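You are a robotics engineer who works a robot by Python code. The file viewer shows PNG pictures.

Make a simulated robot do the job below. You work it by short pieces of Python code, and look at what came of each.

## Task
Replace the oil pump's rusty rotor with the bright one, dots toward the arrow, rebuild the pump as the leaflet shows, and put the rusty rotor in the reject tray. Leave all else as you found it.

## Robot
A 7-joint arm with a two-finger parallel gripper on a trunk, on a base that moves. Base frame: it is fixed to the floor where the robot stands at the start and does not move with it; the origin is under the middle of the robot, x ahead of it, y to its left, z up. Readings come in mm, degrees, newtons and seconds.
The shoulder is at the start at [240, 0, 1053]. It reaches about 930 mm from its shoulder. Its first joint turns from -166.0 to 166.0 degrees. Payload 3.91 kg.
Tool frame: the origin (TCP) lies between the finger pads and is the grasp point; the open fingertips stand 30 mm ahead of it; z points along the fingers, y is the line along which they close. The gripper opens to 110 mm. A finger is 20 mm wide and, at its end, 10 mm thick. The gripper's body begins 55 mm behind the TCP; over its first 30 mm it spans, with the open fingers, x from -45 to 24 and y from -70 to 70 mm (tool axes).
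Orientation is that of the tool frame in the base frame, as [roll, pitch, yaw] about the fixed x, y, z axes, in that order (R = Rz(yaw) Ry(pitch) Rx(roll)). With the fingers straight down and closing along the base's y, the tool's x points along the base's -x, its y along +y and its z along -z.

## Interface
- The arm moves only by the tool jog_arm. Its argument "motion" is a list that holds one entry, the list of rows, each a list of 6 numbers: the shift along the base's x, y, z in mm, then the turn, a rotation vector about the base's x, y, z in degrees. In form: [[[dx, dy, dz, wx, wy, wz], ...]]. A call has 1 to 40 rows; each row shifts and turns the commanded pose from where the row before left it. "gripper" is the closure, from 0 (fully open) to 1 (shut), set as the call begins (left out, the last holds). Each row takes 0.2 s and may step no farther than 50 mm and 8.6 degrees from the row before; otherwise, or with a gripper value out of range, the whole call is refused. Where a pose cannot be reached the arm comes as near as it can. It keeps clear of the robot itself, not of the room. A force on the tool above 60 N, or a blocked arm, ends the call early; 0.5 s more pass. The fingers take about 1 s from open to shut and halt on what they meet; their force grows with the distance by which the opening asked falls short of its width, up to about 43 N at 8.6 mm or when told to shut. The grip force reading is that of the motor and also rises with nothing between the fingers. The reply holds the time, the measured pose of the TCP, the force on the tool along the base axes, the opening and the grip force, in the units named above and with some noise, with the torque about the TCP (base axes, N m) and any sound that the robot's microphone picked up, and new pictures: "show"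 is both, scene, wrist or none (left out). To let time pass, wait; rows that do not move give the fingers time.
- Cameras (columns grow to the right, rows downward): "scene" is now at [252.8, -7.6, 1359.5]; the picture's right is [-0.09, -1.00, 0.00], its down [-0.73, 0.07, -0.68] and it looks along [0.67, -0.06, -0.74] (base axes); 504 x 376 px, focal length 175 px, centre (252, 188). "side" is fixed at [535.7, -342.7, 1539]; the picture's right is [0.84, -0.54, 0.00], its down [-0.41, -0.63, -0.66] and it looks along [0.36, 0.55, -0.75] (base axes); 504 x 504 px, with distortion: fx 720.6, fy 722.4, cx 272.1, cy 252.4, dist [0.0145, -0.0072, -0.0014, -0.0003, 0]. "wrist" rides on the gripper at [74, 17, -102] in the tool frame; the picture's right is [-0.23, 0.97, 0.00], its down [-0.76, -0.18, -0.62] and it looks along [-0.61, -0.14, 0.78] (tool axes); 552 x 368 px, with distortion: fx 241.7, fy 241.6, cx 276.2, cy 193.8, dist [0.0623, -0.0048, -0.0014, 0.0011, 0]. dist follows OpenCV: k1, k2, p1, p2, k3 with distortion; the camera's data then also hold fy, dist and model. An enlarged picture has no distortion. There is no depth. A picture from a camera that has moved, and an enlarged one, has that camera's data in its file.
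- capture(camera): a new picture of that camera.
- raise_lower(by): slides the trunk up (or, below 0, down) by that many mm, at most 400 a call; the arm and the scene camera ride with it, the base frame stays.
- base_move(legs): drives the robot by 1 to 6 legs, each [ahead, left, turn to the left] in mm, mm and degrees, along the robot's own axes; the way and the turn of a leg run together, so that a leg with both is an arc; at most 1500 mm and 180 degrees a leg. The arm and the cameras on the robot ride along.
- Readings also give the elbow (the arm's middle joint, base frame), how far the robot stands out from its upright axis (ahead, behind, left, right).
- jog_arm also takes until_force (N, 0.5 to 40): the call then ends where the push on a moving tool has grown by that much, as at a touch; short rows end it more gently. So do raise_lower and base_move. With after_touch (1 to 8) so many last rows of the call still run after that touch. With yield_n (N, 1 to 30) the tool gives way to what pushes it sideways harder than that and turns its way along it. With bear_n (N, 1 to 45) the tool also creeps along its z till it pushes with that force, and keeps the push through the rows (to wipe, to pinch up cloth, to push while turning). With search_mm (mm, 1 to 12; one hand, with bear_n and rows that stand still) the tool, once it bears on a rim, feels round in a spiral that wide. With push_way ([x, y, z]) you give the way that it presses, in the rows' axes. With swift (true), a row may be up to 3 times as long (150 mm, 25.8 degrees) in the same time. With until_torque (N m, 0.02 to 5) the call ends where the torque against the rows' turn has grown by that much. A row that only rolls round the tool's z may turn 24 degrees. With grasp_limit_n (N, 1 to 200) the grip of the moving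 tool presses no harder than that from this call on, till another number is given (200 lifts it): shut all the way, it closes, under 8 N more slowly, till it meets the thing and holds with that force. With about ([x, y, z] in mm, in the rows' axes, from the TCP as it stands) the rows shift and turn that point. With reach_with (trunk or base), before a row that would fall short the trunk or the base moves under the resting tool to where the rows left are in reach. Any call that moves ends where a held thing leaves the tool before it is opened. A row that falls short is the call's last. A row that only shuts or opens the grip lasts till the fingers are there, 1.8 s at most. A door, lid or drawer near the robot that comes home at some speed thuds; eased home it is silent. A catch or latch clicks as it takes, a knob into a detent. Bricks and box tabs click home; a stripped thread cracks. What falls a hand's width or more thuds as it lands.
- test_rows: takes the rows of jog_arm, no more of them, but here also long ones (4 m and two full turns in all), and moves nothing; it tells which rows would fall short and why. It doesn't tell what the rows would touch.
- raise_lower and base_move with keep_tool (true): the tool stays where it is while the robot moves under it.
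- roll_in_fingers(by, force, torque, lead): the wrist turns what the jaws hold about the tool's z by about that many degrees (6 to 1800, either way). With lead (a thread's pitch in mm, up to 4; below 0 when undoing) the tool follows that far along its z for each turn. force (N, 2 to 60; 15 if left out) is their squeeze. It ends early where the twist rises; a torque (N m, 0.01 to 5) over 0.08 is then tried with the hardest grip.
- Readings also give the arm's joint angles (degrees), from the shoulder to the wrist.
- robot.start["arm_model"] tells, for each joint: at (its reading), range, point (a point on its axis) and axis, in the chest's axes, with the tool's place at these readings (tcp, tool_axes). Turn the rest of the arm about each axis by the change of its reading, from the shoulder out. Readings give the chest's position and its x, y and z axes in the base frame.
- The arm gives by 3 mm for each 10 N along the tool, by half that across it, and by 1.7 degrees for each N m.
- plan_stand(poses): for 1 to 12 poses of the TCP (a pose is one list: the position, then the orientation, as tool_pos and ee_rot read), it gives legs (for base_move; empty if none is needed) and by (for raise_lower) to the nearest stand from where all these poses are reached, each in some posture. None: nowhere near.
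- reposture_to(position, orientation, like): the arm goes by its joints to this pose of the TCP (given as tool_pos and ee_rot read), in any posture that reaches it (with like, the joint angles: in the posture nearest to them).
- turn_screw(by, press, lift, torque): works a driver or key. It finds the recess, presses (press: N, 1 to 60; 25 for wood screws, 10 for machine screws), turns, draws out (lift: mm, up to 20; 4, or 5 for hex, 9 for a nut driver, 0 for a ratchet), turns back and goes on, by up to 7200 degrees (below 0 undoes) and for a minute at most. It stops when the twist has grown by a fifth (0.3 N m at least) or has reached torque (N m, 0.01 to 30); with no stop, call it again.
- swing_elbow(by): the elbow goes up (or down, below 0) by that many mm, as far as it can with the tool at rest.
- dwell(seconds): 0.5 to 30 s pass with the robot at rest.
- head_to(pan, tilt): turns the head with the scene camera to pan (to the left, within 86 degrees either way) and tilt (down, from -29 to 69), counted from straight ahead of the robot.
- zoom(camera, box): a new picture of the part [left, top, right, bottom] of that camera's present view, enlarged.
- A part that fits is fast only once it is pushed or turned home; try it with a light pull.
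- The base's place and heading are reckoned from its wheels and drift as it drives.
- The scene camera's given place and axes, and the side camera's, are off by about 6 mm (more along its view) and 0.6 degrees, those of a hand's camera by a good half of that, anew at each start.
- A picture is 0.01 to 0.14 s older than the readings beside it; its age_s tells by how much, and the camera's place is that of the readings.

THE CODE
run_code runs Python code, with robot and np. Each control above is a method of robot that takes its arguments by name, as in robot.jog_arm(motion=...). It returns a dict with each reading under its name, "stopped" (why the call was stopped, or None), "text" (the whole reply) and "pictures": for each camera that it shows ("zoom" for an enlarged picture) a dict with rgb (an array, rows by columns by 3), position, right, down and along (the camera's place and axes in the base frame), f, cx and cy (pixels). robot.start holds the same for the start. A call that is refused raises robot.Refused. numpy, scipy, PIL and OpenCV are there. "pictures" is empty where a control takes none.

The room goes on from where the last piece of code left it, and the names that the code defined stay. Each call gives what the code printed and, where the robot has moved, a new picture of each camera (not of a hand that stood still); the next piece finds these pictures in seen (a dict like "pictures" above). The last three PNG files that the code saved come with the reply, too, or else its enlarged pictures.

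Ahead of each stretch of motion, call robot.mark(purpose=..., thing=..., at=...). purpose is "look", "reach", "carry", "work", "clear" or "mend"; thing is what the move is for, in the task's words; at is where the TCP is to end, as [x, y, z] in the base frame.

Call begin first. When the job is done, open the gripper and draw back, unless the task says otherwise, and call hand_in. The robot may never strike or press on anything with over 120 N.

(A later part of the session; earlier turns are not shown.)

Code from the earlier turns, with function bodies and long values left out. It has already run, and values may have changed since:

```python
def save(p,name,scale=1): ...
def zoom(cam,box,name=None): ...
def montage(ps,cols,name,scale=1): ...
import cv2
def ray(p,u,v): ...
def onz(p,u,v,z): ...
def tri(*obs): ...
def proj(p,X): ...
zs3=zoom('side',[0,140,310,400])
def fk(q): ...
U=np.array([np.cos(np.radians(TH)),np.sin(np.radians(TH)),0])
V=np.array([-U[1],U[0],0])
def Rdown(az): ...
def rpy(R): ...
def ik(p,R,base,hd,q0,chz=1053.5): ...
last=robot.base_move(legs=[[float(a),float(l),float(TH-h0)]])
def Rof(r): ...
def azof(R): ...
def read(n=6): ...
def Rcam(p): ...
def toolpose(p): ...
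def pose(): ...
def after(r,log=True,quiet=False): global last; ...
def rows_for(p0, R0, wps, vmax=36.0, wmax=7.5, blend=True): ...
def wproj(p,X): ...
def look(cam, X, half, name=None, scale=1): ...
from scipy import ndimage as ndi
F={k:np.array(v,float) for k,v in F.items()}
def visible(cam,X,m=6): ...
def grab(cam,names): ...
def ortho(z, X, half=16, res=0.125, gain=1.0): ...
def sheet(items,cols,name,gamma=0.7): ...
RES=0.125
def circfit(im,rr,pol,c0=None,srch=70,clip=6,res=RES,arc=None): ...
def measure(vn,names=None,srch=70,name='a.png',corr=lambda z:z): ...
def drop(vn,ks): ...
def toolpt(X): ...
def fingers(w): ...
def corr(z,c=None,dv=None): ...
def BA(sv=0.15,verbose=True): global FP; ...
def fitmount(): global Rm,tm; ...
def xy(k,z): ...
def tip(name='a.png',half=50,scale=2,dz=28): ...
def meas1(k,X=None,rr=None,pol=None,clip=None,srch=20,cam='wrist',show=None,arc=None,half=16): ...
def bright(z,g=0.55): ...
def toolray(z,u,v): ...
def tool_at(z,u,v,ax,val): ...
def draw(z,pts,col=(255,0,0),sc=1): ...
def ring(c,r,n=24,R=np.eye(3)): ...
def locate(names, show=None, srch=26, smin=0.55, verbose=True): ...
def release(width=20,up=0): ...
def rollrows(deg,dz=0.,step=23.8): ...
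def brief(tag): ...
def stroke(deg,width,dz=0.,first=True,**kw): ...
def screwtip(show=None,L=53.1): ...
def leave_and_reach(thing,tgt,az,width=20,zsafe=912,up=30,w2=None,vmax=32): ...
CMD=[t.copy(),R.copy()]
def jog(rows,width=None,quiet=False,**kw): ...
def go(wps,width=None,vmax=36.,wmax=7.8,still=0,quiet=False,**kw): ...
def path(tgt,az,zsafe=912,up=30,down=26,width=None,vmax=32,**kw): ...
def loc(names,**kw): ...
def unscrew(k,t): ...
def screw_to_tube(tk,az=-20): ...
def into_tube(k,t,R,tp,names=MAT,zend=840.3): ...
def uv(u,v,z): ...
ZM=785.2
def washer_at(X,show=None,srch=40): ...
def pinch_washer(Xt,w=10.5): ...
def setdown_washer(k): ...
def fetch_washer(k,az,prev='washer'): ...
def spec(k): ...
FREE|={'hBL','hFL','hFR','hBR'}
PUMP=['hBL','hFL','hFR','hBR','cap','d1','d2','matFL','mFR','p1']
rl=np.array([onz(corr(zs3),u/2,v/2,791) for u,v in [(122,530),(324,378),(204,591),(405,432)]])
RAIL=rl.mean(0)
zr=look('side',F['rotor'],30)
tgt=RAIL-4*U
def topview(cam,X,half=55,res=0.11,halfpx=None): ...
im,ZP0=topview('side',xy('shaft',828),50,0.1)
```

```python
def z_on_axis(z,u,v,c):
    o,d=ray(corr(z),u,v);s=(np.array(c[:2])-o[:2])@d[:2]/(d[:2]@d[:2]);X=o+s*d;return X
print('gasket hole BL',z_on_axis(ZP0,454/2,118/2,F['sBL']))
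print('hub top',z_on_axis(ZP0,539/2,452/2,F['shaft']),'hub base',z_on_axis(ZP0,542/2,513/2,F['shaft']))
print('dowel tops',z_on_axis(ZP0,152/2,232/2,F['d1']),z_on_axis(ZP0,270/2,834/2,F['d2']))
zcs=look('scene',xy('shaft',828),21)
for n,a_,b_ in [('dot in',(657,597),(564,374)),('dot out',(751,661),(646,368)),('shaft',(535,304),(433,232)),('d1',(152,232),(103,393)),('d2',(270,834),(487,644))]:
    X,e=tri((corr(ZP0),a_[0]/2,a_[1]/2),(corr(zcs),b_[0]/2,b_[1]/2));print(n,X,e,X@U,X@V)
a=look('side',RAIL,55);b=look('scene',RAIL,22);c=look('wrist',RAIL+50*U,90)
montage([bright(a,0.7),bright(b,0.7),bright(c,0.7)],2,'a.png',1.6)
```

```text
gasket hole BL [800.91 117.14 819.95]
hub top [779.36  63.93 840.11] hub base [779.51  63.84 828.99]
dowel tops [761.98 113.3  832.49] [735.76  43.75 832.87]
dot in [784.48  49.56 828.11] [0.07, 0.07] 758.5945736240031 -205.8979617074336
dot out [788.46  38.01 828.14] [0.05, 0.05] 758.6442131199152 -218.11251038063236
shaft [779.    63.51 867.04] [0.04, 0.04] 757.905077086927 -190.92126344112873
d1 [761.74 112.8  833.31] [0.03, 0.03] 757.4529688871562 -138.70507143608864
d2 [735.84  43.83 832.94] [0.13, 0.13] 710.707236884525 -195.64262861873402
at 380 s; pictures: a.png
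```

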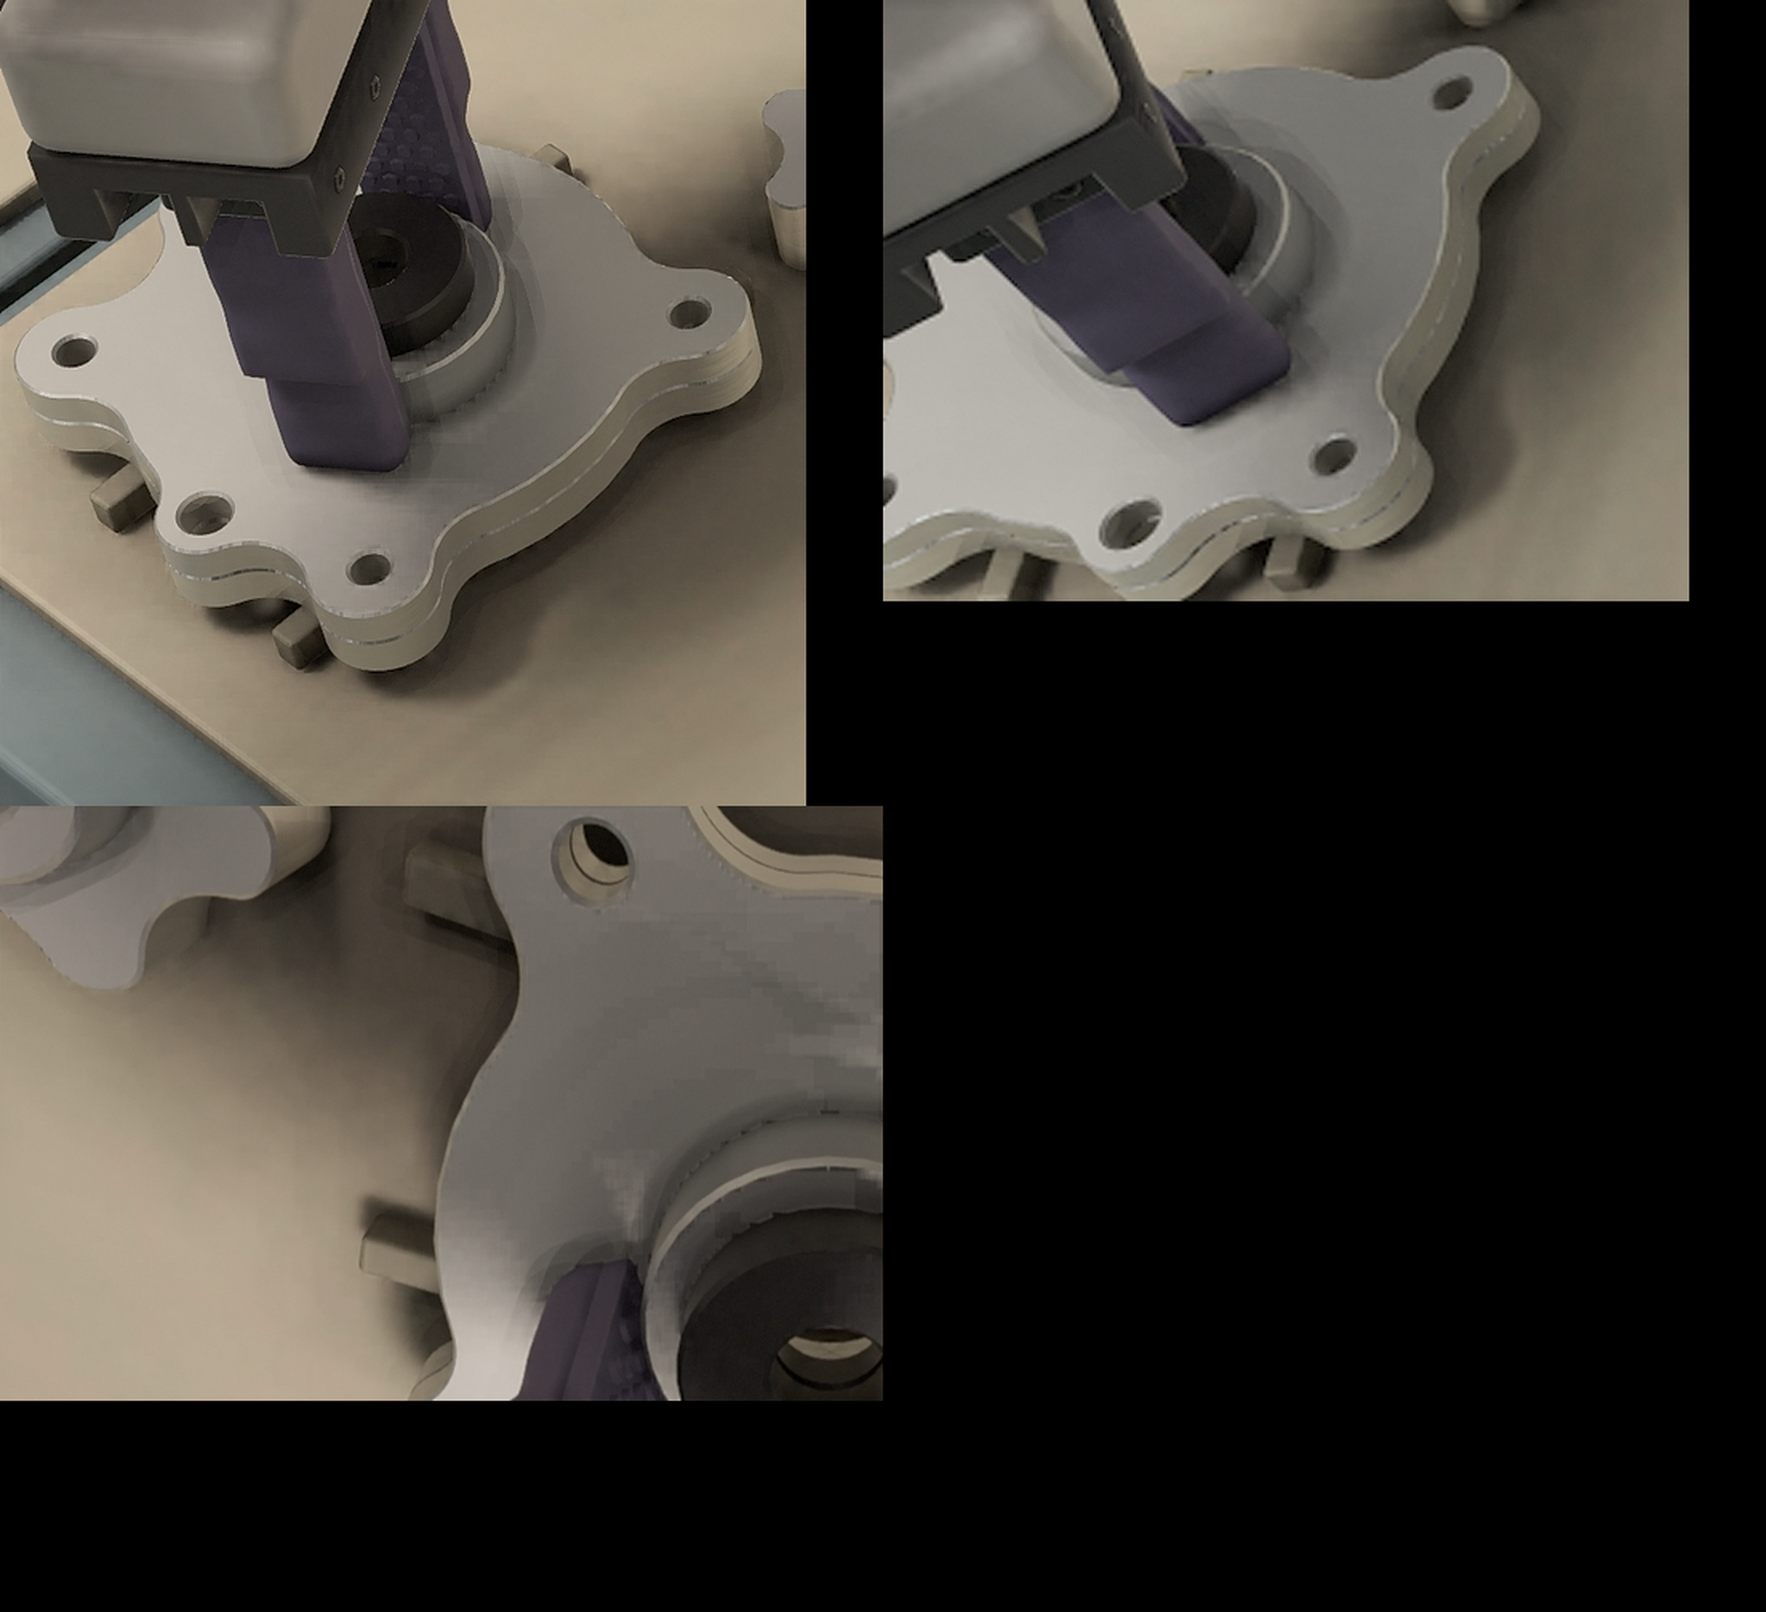

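```python
ZG=820.3
for k in ['BL','FL','FR','BR']: F['g'+k]=xy('s'+k,ZG)
F['p_d1']=xy('d1',833);F['p_d2']=xy('d2',833);F['dotO']=np.array([788.46,38.01,828.12])
_spec2=spec
def spec(k):
    if k in('gBL','gFL','gFR','gBR'): return (3.2,3.7),0,4
    if k in('p_d1','p_d2'): return (1.7,2.2),0,4
    if k=='dotO': return (2.8,3.2),-1,8
    return _spec2(k)
sh=[]
for k in ['gBL','gFL','gFR','gBR','p_d1','p_d2','dotO']:
    Xp,Xt,s,z=meas1(k,cam='side',show=sh,srch=10);print(k,Xp-F[k],s)
    if k[0]!='g' or True: F[k]=Xp if k[0]!='g' else F[k]
sheet(sh,7,'b.png')
OPEN=['gBL','gFL','gFR','gBR','dotO','cap','mFR','matFL'];FREE|=set(OPEN)
jog([[0,0,-0.8]],quiet=True)
leave_and_reach(('pump cover','rusty rotor'),xy('shaft',862.5),-38,width=56,w2=38,zsafe=912,up=32)
sh=[]
t,R=loc(OPEN,show=sh);sheet(sh,7,'c.png')
print(R.T@(xy('shaft',840)-t))
save(bright(tip(None,110),0.7),'a.png',1.6)
```

```text
gBL [ 0.06 -0.62  0.  ] 0.9710378931106841
gFL [ 0.   -0.38  0.  ] 0.9600132589192099
gFR [-0.44 -0.56  0.  ] 0.9373272645706634
gBR [-0.12 -0.59  0.  ] 0.9800925403231808
p_d1 [-0.19 -0.28  0.  ] 0.7306513286269952
p_d2 [ 0.44 -0.06  0.  ] 0.8792594373581513
dotO [-0.06 -0.12  0.  ] 0.9781109083622302
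t 384.1 pos [780.54  63.64 862.52] az -38.0 z [-0.  0. -1.] F [0.5, 0.2, 0.8] T [0.0, 0.01, 0.01] w 38.6 g 0.1 q7 2.7 stop: None
   > joints allow a turn about the tool's z of: [170.0, -180.0]
locate [780.66  63.6  862.29] d [ 0.11 -0.04 -0.23] [0.08 0.02 0.2 ] {'gFL': 0.15, 'gFR': 0.2, 'gBR': 0.27, 'dotO': 0.37}
   cmd-true [-1.49  0.44  0.21] [-0.1  -0.18 -0.18]
[-1.37  0.55 22.3 ]
at 384 s; pictures: scene, wrist, side, b.png, c.png, a.png
```

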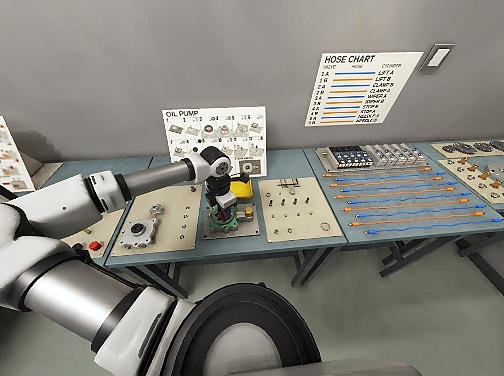

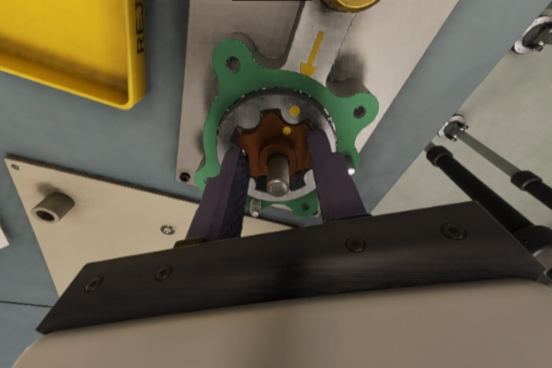

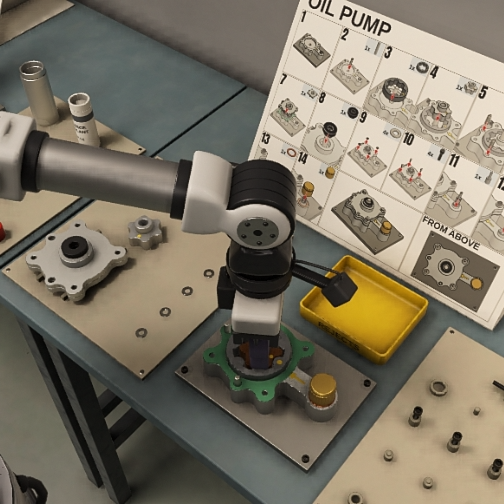

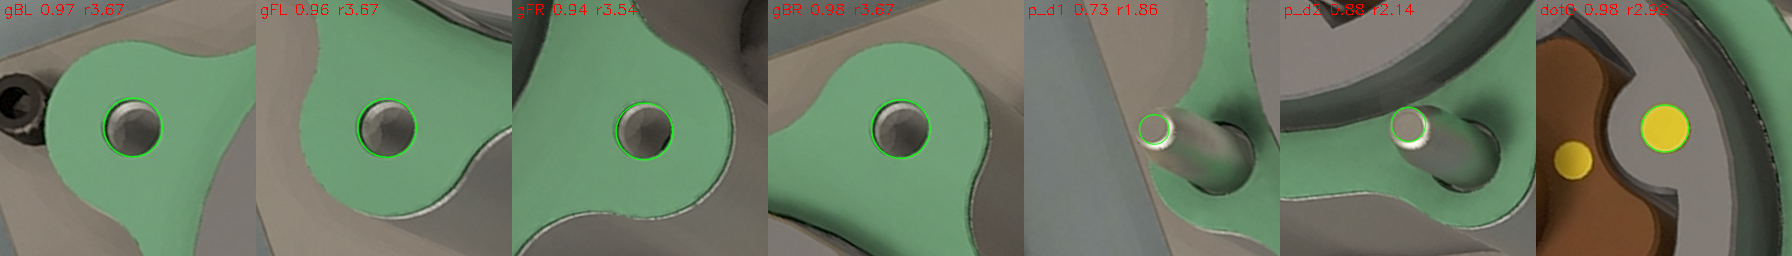

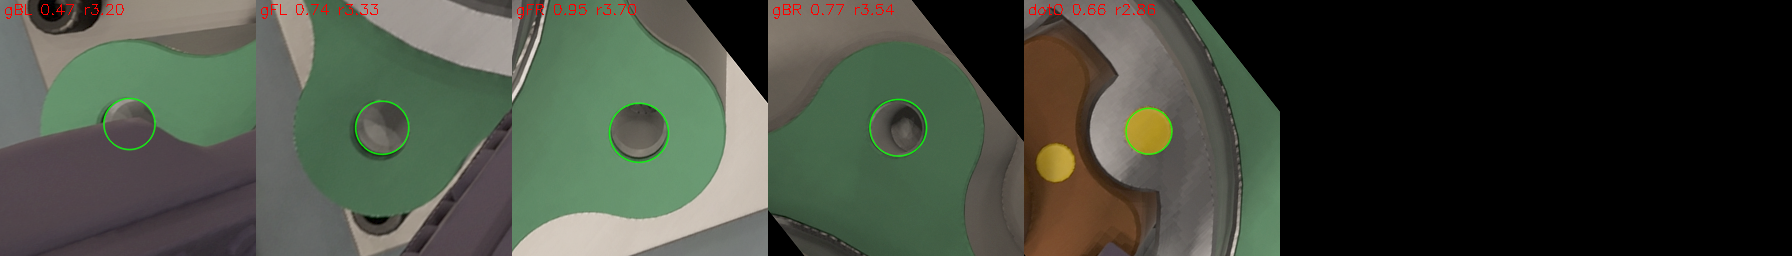

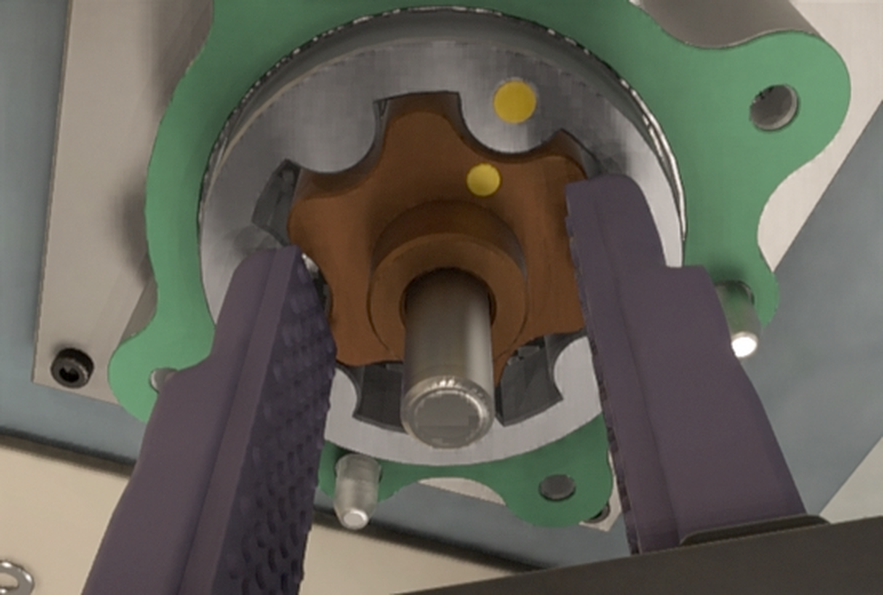

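```python
SH=np.array([779.25,63.9,866.7])
jog([np.r_[SH[:2],860.3]-t],quiet=True)
jog([[0,0,0],[0,0,0]],width=0)
ZR0=tip(None,110)
tR,RR=loc(OPEN);print(RR.T@(np.r_[SH[:2],840]-tR))
robot.mark(purpose='carry',thing='rusty rotor',at=uv(885,5,835).tolist())
jog([[0,0,2]]*2+[[0,0,4]]*4,until_force=8)
z=tip(None,110)
montage([bright(ZR0,0.7),bright(z,0.7)],2,'a.png',1.5)
save(bright(look('scene',xy('shaft',840),21),0.7),'c.png',1.6)
```

```text
t 385.6 pos [778.09  62.69 859.44] az -37.9 z [-0.  0. -1.] F [-0.2, 0.8, -0.1] T [0.03, -0.03, 0.0] w 23.6 g 43.2 q7 2.6 stop: None
   > mean force: [0.0, -0.12, 0.2]
   > joints allow a turn about the tool's z of: [170.0, -180.0]
locate [778.41  64.22 859.96] d [0.32 1.53 0.52] [ 0.04 -0.01  0.13] {'gBL': 0.08, 'gFR': 0.01, 'gBR': 0.3, 'dotO': 0.4}
   cmd-true [ 0.84 -0.32  0.34] [-0.19 -0.   -0.21]
[ 0.9  -0.21 19.96]
t 387.2 pos [778.59  65.02 879.79] az -38.0 z [-0.  0. -1.] F [-0.2, 0.6, -1.7] T [0.02, 0.0, 0.01] w 23.6 g 42.8 q7 3.3 stop: None
   > joints allow a turn about the tool's z of: [170.0, -150.0]
at 387 s; pictures: scene, wrist, side, a.png, c.png
```

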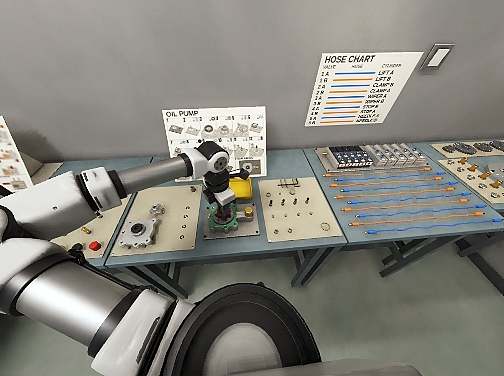

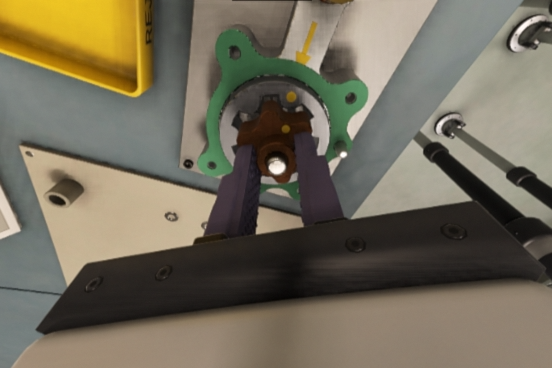

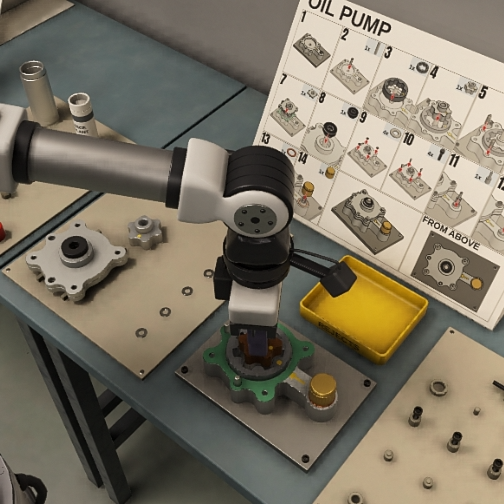

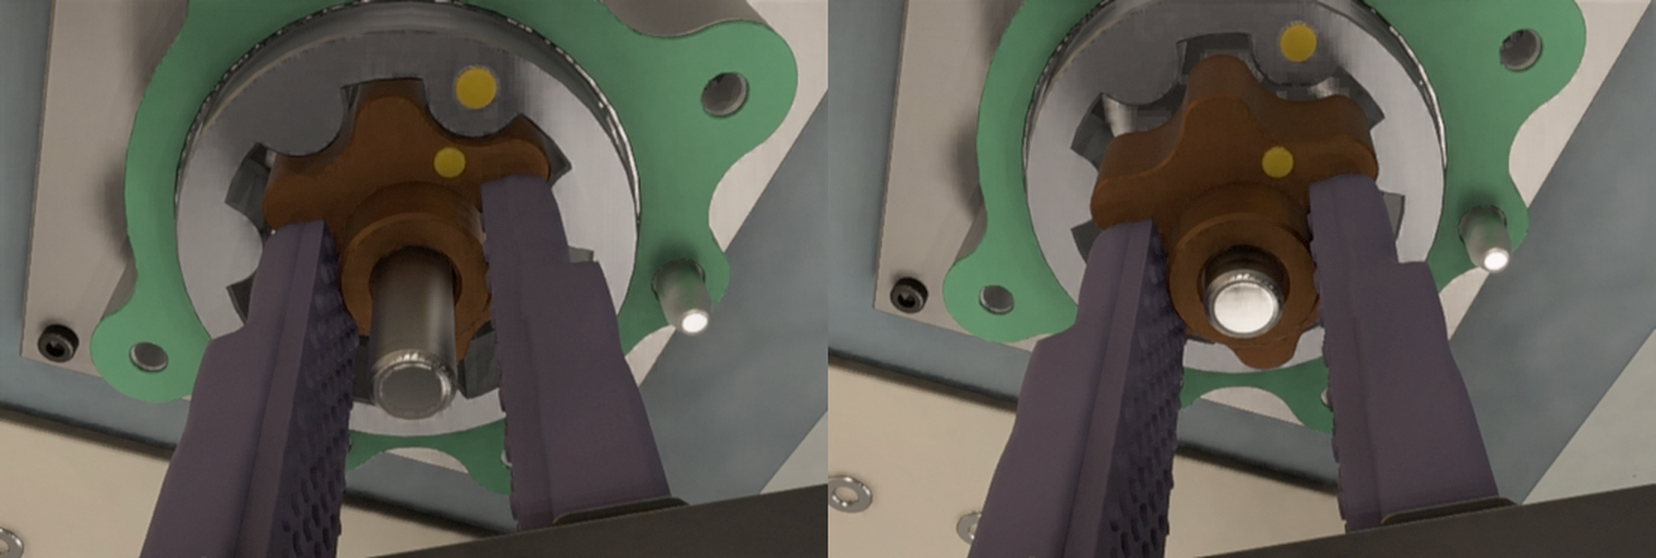

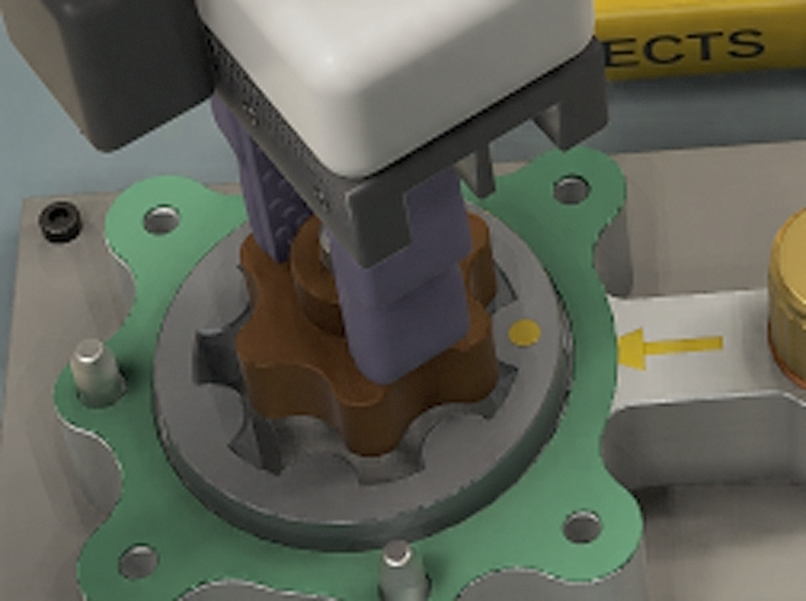

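```python
jog([[0,0,5]]*9,until_force=8,quiet=True);brief('up')
assert not last['stopped']
RUST=uv(885,5,ZM)
path(RUST+[0,0,49+6],-30,zsafe=928,up=0,down=35,vmax=28)
jog([[0,0,-2]]+[[0,0,-1.2]]*8,until_force=4)
RUSTPOSE=pose()
zr=look('side',F['rotor'],30)
im,_=topview('side',np.r_[F['rotor'][:2],802.2],30,0.06)
save({'rgb':255*(im/255.)**0.7},'a.png')
save(bright(look('side',xy('shaft',828),45),0.7),'b.png',2)
```

```text
up t 389.4 F [-1.0, -0.1, -2.6] T [0.01, -0.02, 0.0] w 23.6 q7 4.8 elb [459.7, 231.9, 1167.8] z 925.2 
t 392.4 pos [833.42 292.31 840.72] az -30.1 z [-0.  0. -1.] F [0.9, -0.4, -2.4] T [0.01, 0.03, 0.02] w 23.6 g 42.8 q7 31.5 stop: None
   > joints allow a turn about the tool's z of: [140.0, -210.0]
t 394.3 pos [833.78 291.36 835.52] az -30.1 z [-0.  0. -1.] F [-0.8, -0.4, -0.2] T [0.06, -0.03, -0.03] w 23.6 g 43.2 q7 31.3 stop: stopped in row 7: the force on the tool changed by as much as was asked; the commanded pose now lies on the row's line, as far along as the tool got
   > joints allow a turn about the tool's z of: [140.0, -210.0]
   > stopped in row 7: the force on the tool changed by as much as was asked; the commanded pose now lies on the row's line, as far along as the tool got
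at 394 s; pictures: scene, wrist, side, a.png, b.png
```

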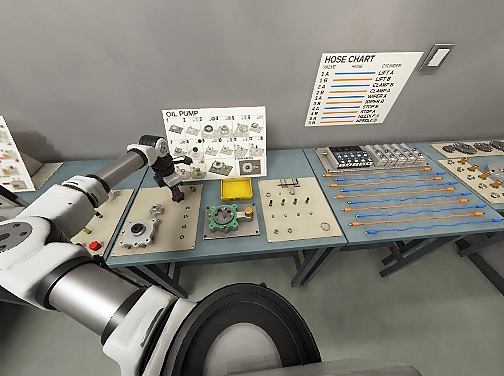

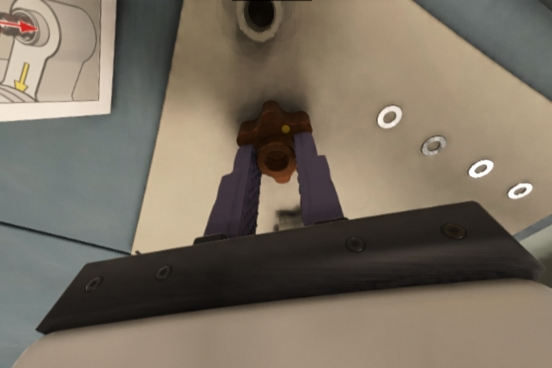

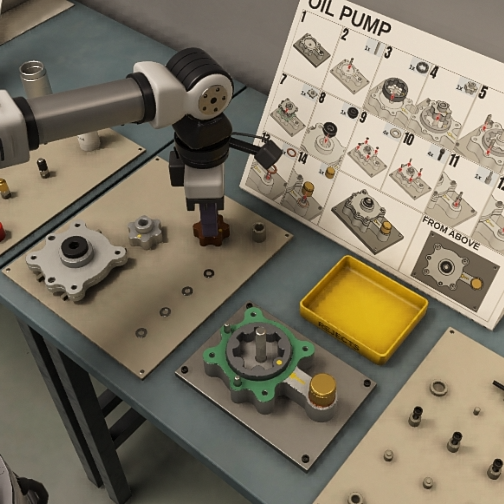

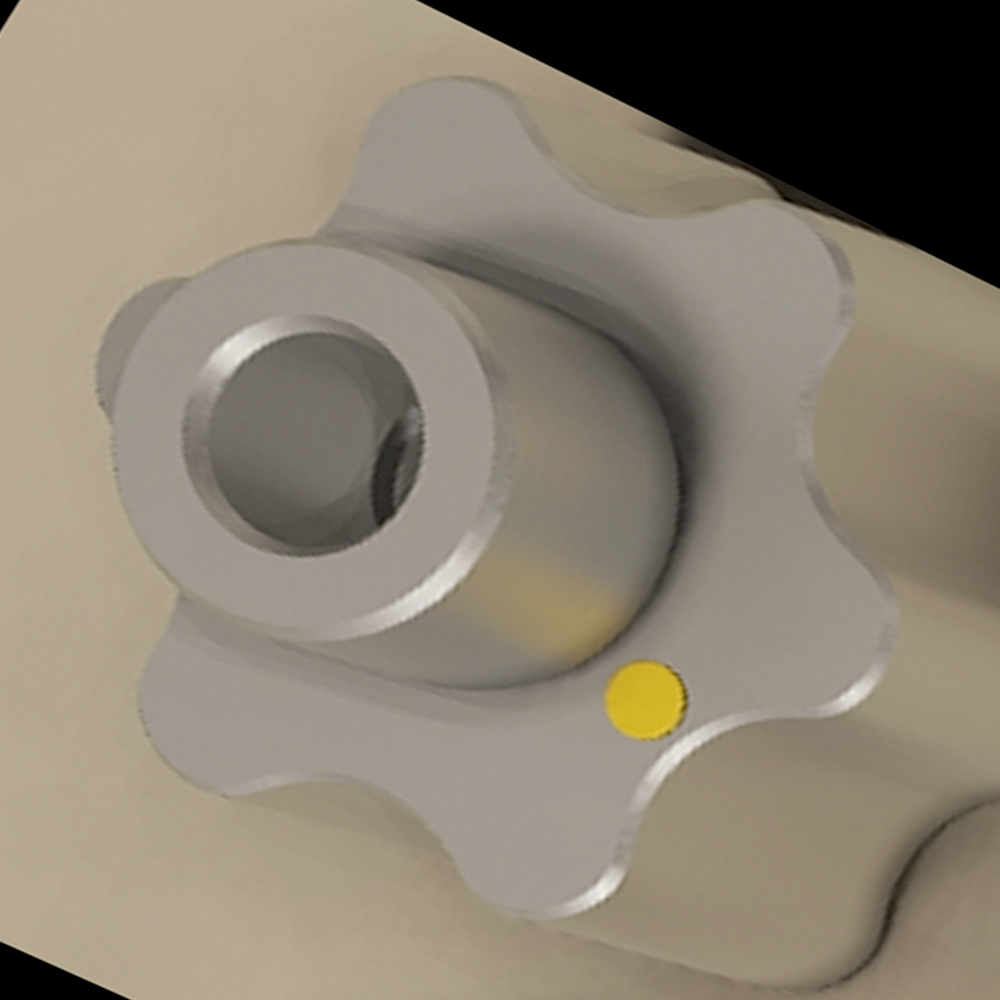

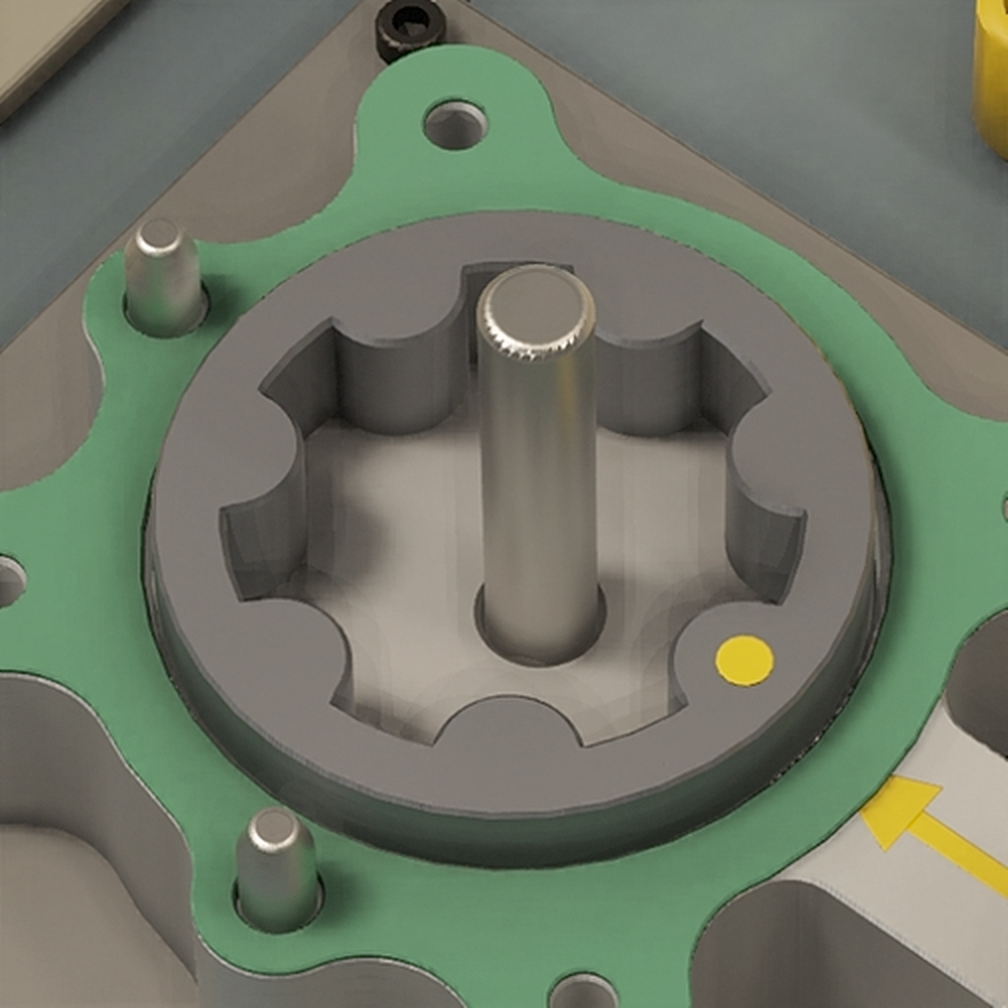

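```python
BR=np.array([754.5,333.45,815.2])
leave_and_reach(('rusty rotor','bright rotor'),np.r_[BR[:2],838],-111,width=38,zsafe=868,up=22)
sh=[]
def hub_at(X,show=None,srch=40):
    Xp,Xt,s,z=meas1('hub',X,(6.9,7.5),0,4,srch=srch,show=show)
    return Xp,Xt,s
def dot_at(X,show=None,srch=40,rr=(2.2,2.6)):
    z=look('wrist',X,46);zz=corr(z);im=ortho(zz,X,8).astype(float);n=im.shape[0]
    yl=np.minimum(im[...,0],im[...,1]*1.25)-im[...,2]*1.0
    m=(yl>0.6*yl.max())&(im[...,1]>0.62*im[...,0])
    lab,nl=ndi.label(m);i=1+np.argmax(ndi.sum(m,lab,range(1,nl+1)));m=ndi.binary_fill_holes(lab==i)
    cy,cx=ndi.center_of_mass(m);r=np.sqrt(m.sum()/np.pi)*RES
    Xp=X+np.array([-(cy-(n-1)/2)*RES,-(cx-(n-1)/2)*RES,0]);t,R=toolpose(z)
    if show is not None:
        im=im.astype(np.uint8).copy();cv2.circle(im,(int(cx*16),int(cy*16)),int(r/RES*16),(0,255,0),1,cv2.LINE_AA,4);show.append(('dot r%.2f'%r,cv2.resize(im,(256,256))))
    return Xp,R.T@(Xp-t),r
Hp,Ht,s=hub_at(BR,sh);Dp,Dt,r=dot_at(np.r_[BR[:2]+15*np.array([np.cos(np.radians(-143)),np.sin(np.radians(-143))]),803.3],sh)
print(Hp,Ht,s,Dp,Dt,r,np.degrees(np.arctan2(*(Dp-Hp)[1::-1])),np.linalg.norm((Dp-Hp)[:2]))
sheet(sh,4,'b.png');save(bright(tip(None,110),0.7),'a.png',1.6)
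```

```text
t 398.3 pos [754.89 332.88 837.14] az -110.6 z [-0.  0. -1.] F [-0.3, -0.2, 0.1] T [0.01, 0.03, 0.0] w 38.2 g 0.0 q7 118.4 stop: None
   > joints allow a turn about the tool's z of: [50.0, -290.0]
[754.78 335.89 815.2 ] [-2.75  1.12 21.94] 0.9256196034408737 [742.2  326.12 803.3 ] [10.83  9.44 33.84] 1.9771806416447333 -142.17083203665902 15.923344403158337
at 398 s; pictures: scene, wrist, side, b.png, a.png
```

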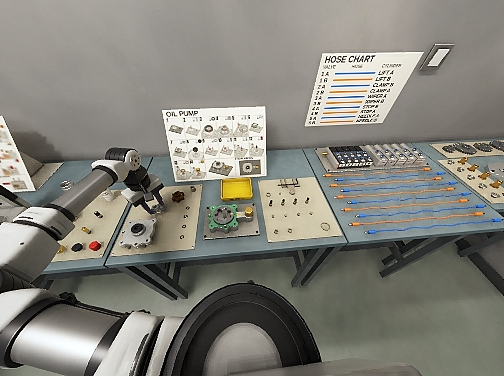

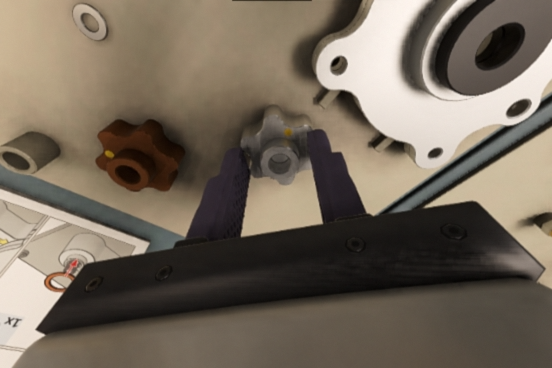

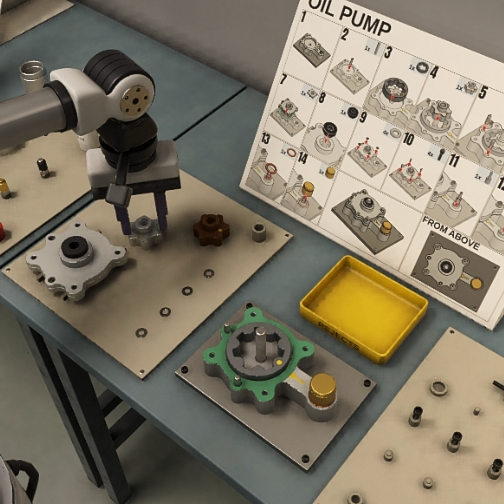

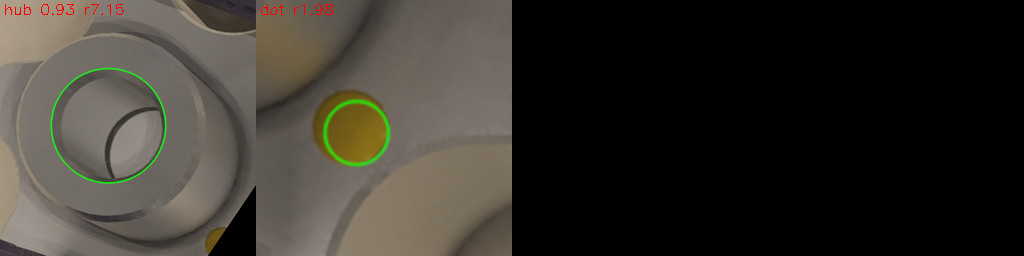

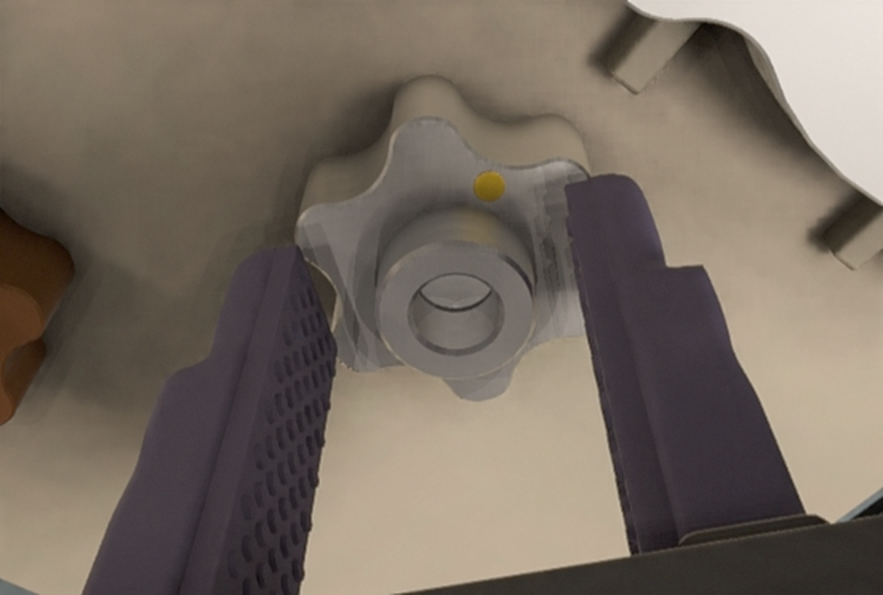

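```python
R=CMD[1];d=R@np.array([Ht[0]+0.3,Ht[1],0]);d[2]=-1.7
jog([d],quiet=True)
jog([[0,0,0],[0,0,0]],width=0)
def toolortho(z,zt,half=30,res=0.08,c=(0,0)):
    # plane z=zt of the tool frame; picture up = +x, right = +y
    t,R=toolpose(z);n=int(2*half/res);g=(np.arange(n)-(n-1)/2)*res
    G=np.stack([c[0]-g[:,None]+0*g[None,:],c[1]+g[None,:]+0*g[:,None],np.full((n,n),zt)],-1).reshape(-1,3)@R.T+t
    uvv=proj(corr(z),G).reshape(n,n,2).astype(np.float32)-0.5
    return cv2.remap(z['rgb'].astype(np.uint8),uvv[...,0],uvv[...,1],cv2.INTER_CUBIC)
ZB0=tip(None,110)
A_=toolortho(ZR0,32);B_=toolortho(ZB0,32)
g=lambda im:(255*(im/255.)**0.6).astype(np.uint8)
montage([{'rgb':g(A_)},{'rgb':g(B_)}],2,'a.png')
```

```text
t 399.8 pos [755.33 335.45 835.39] az -110.7 z [-0.  0. -1.] F [-0.1, -0.2, 0.8] T [-0.04, 0.01, -0.02] w 23.2 g 43.4 q7 118.8 stop: None
   > mean force: [-0.04, 0.25, -0.28]
   > joints allow a turn about the tool's z of: [50.0, -290.0]
at 400 s; pictures: scene, wrist, side, a.png
```

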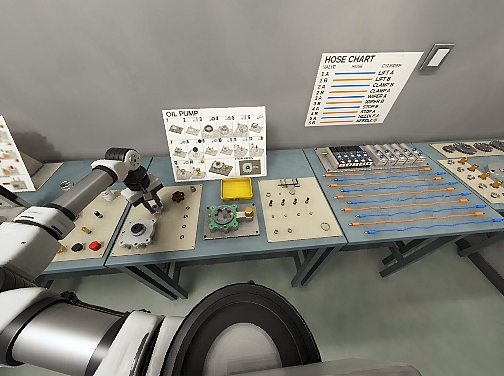

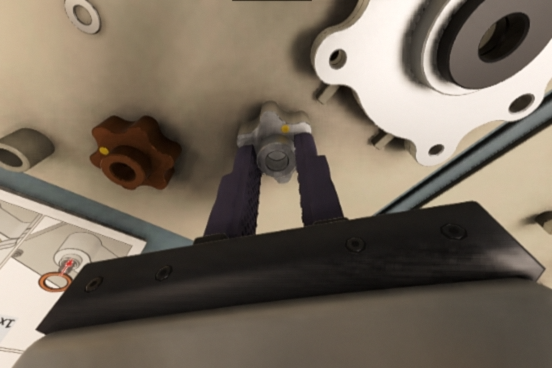

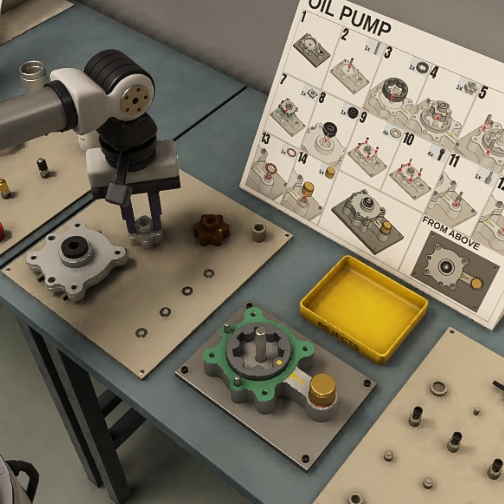

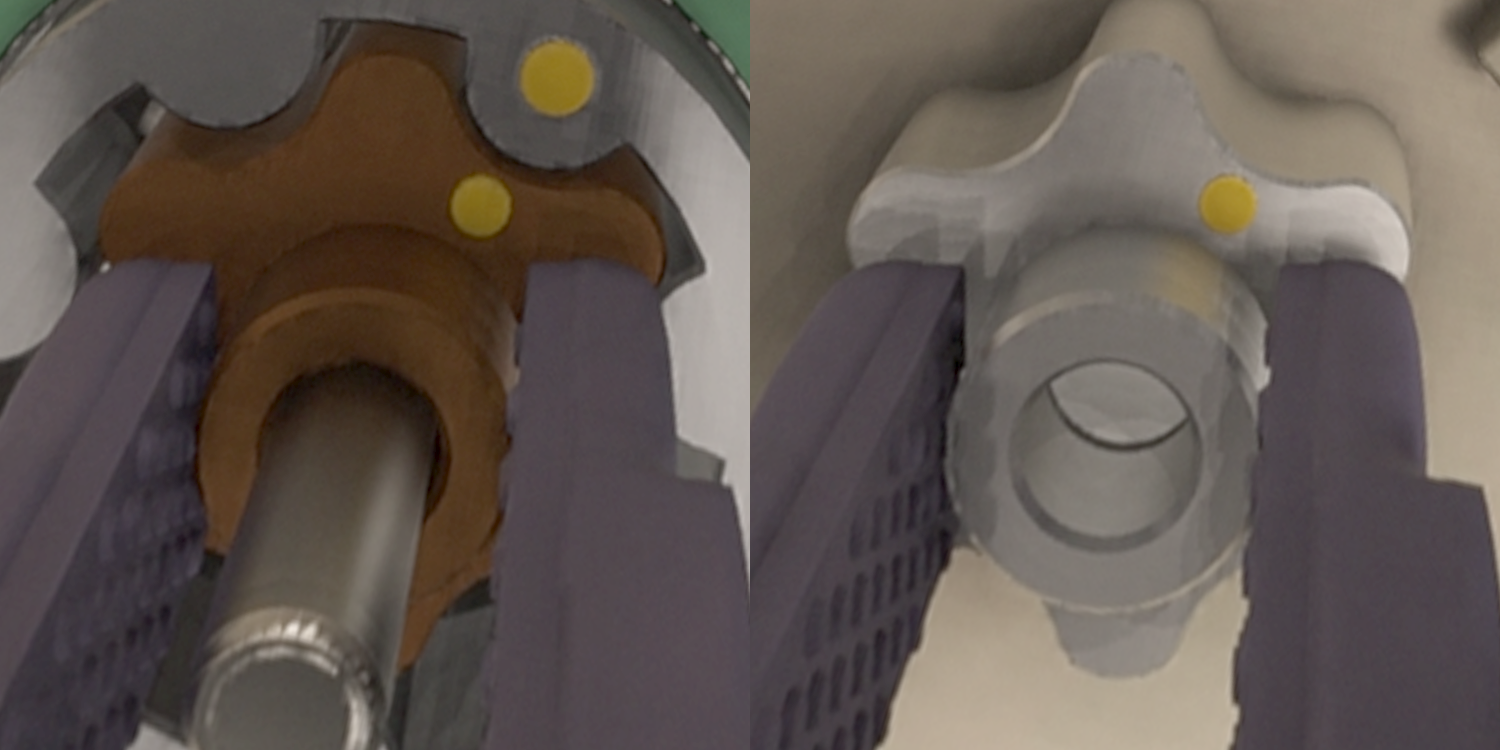

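```python
_spec3=spec
def spec(k):
    if k in('gBL','gFL','gFR','gBR'): return (3.6,3.75),0,4
    return _spec3(k)
sh=[]
for k in ['gBL','gFL','gFR','gBR']:
    F[k][2]=819.9
    Xp,Xt,s,z=meas1(k,cam='side',show=sh,srch=10);print(k,Xp-xy('s'+k[1:],819.9),s);F[k]=Xp
Xp,Xt,s,z=meas1('dotO',cam='side',show=sh,srch=10);print(Xp-F['dotO']);F['dotO']=Xp
Xp,Xt,s,z=meas1('sh',SH,(4.3,4.6),0,2,cam='side',show=sh,srch=10);print(Xp,s);SHT=Xp
sheet(sh,7,'b.png')
sh=[];Hp,Ht,s=hub_at(toolpt([0.9,0,20]),sh,srch=15);print(Ht,s);HUB=Ht.copy()
robot.mark(purpose='carry',thing='bright rotor',at=[779,64,860])
Rt=Rdown(-39.4)
tgt=np.r_[SHT[:2],923]-Rt@np.array([HUB[0],HUB[1],0])
path(tgt,-39.4,zsafe=934,up=40,down=12,vmax=30)
sh=[];t,R=loc(OPEN,show=sh);sheet(sh,7,'c.png')
print('shaft in tool',R.T@(SHT-t),'hub',HUB,azof(R))
save(bright(tip(None,110),0.7),'a.png',1.6)
```

```text
gBL [ 0.22 -0.31  0.  ] 0.9510766838938183
gFL [ 0.09 -0.12  0.  ] 0.9559779529656984
gFR [-0.28 -0.22  0.  ] 0.9319019308873236
gBR [ 0.06 -0.38  0.  ] 0.9704530923233192
[-0.38 -0.12  0.  ]
[779.25  63.46 866.7 ] 0.9809761315608283
[ 0.66  0.16 20.  ] 0.8767046175242619
t 403.3 pos [780.34  64.52 919.75] az -39.0 z [-0.   -0.01 -1.  ] F [0.6, 0.4, -2.3] T [-0.01, 0.0, 0.02] w 23.2 g 43.2 q7 5.4 stop: None
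   > joints allow a turn about the tool's z of: [170.0, -90.0]
locate [780.97  63.22 920.58] d [ 0.63 -1.3   0.83] [-0.03  0.   -0.05] {'gBL': 0.27, 'gFR': 0.14, 'gBR': 0.23, 'dotO': 0.07}
   cmd-true [-2.13  0.78  2.42] [ 0.35 -0.15 -0.39]
shaft in tool [-1.6   0.56 53.88] hub [ 0.66  0.16 20.  ] -39.0121461549803
at 403 s; pictures: scene, wrist, side, b.png, c.png, a.png
```

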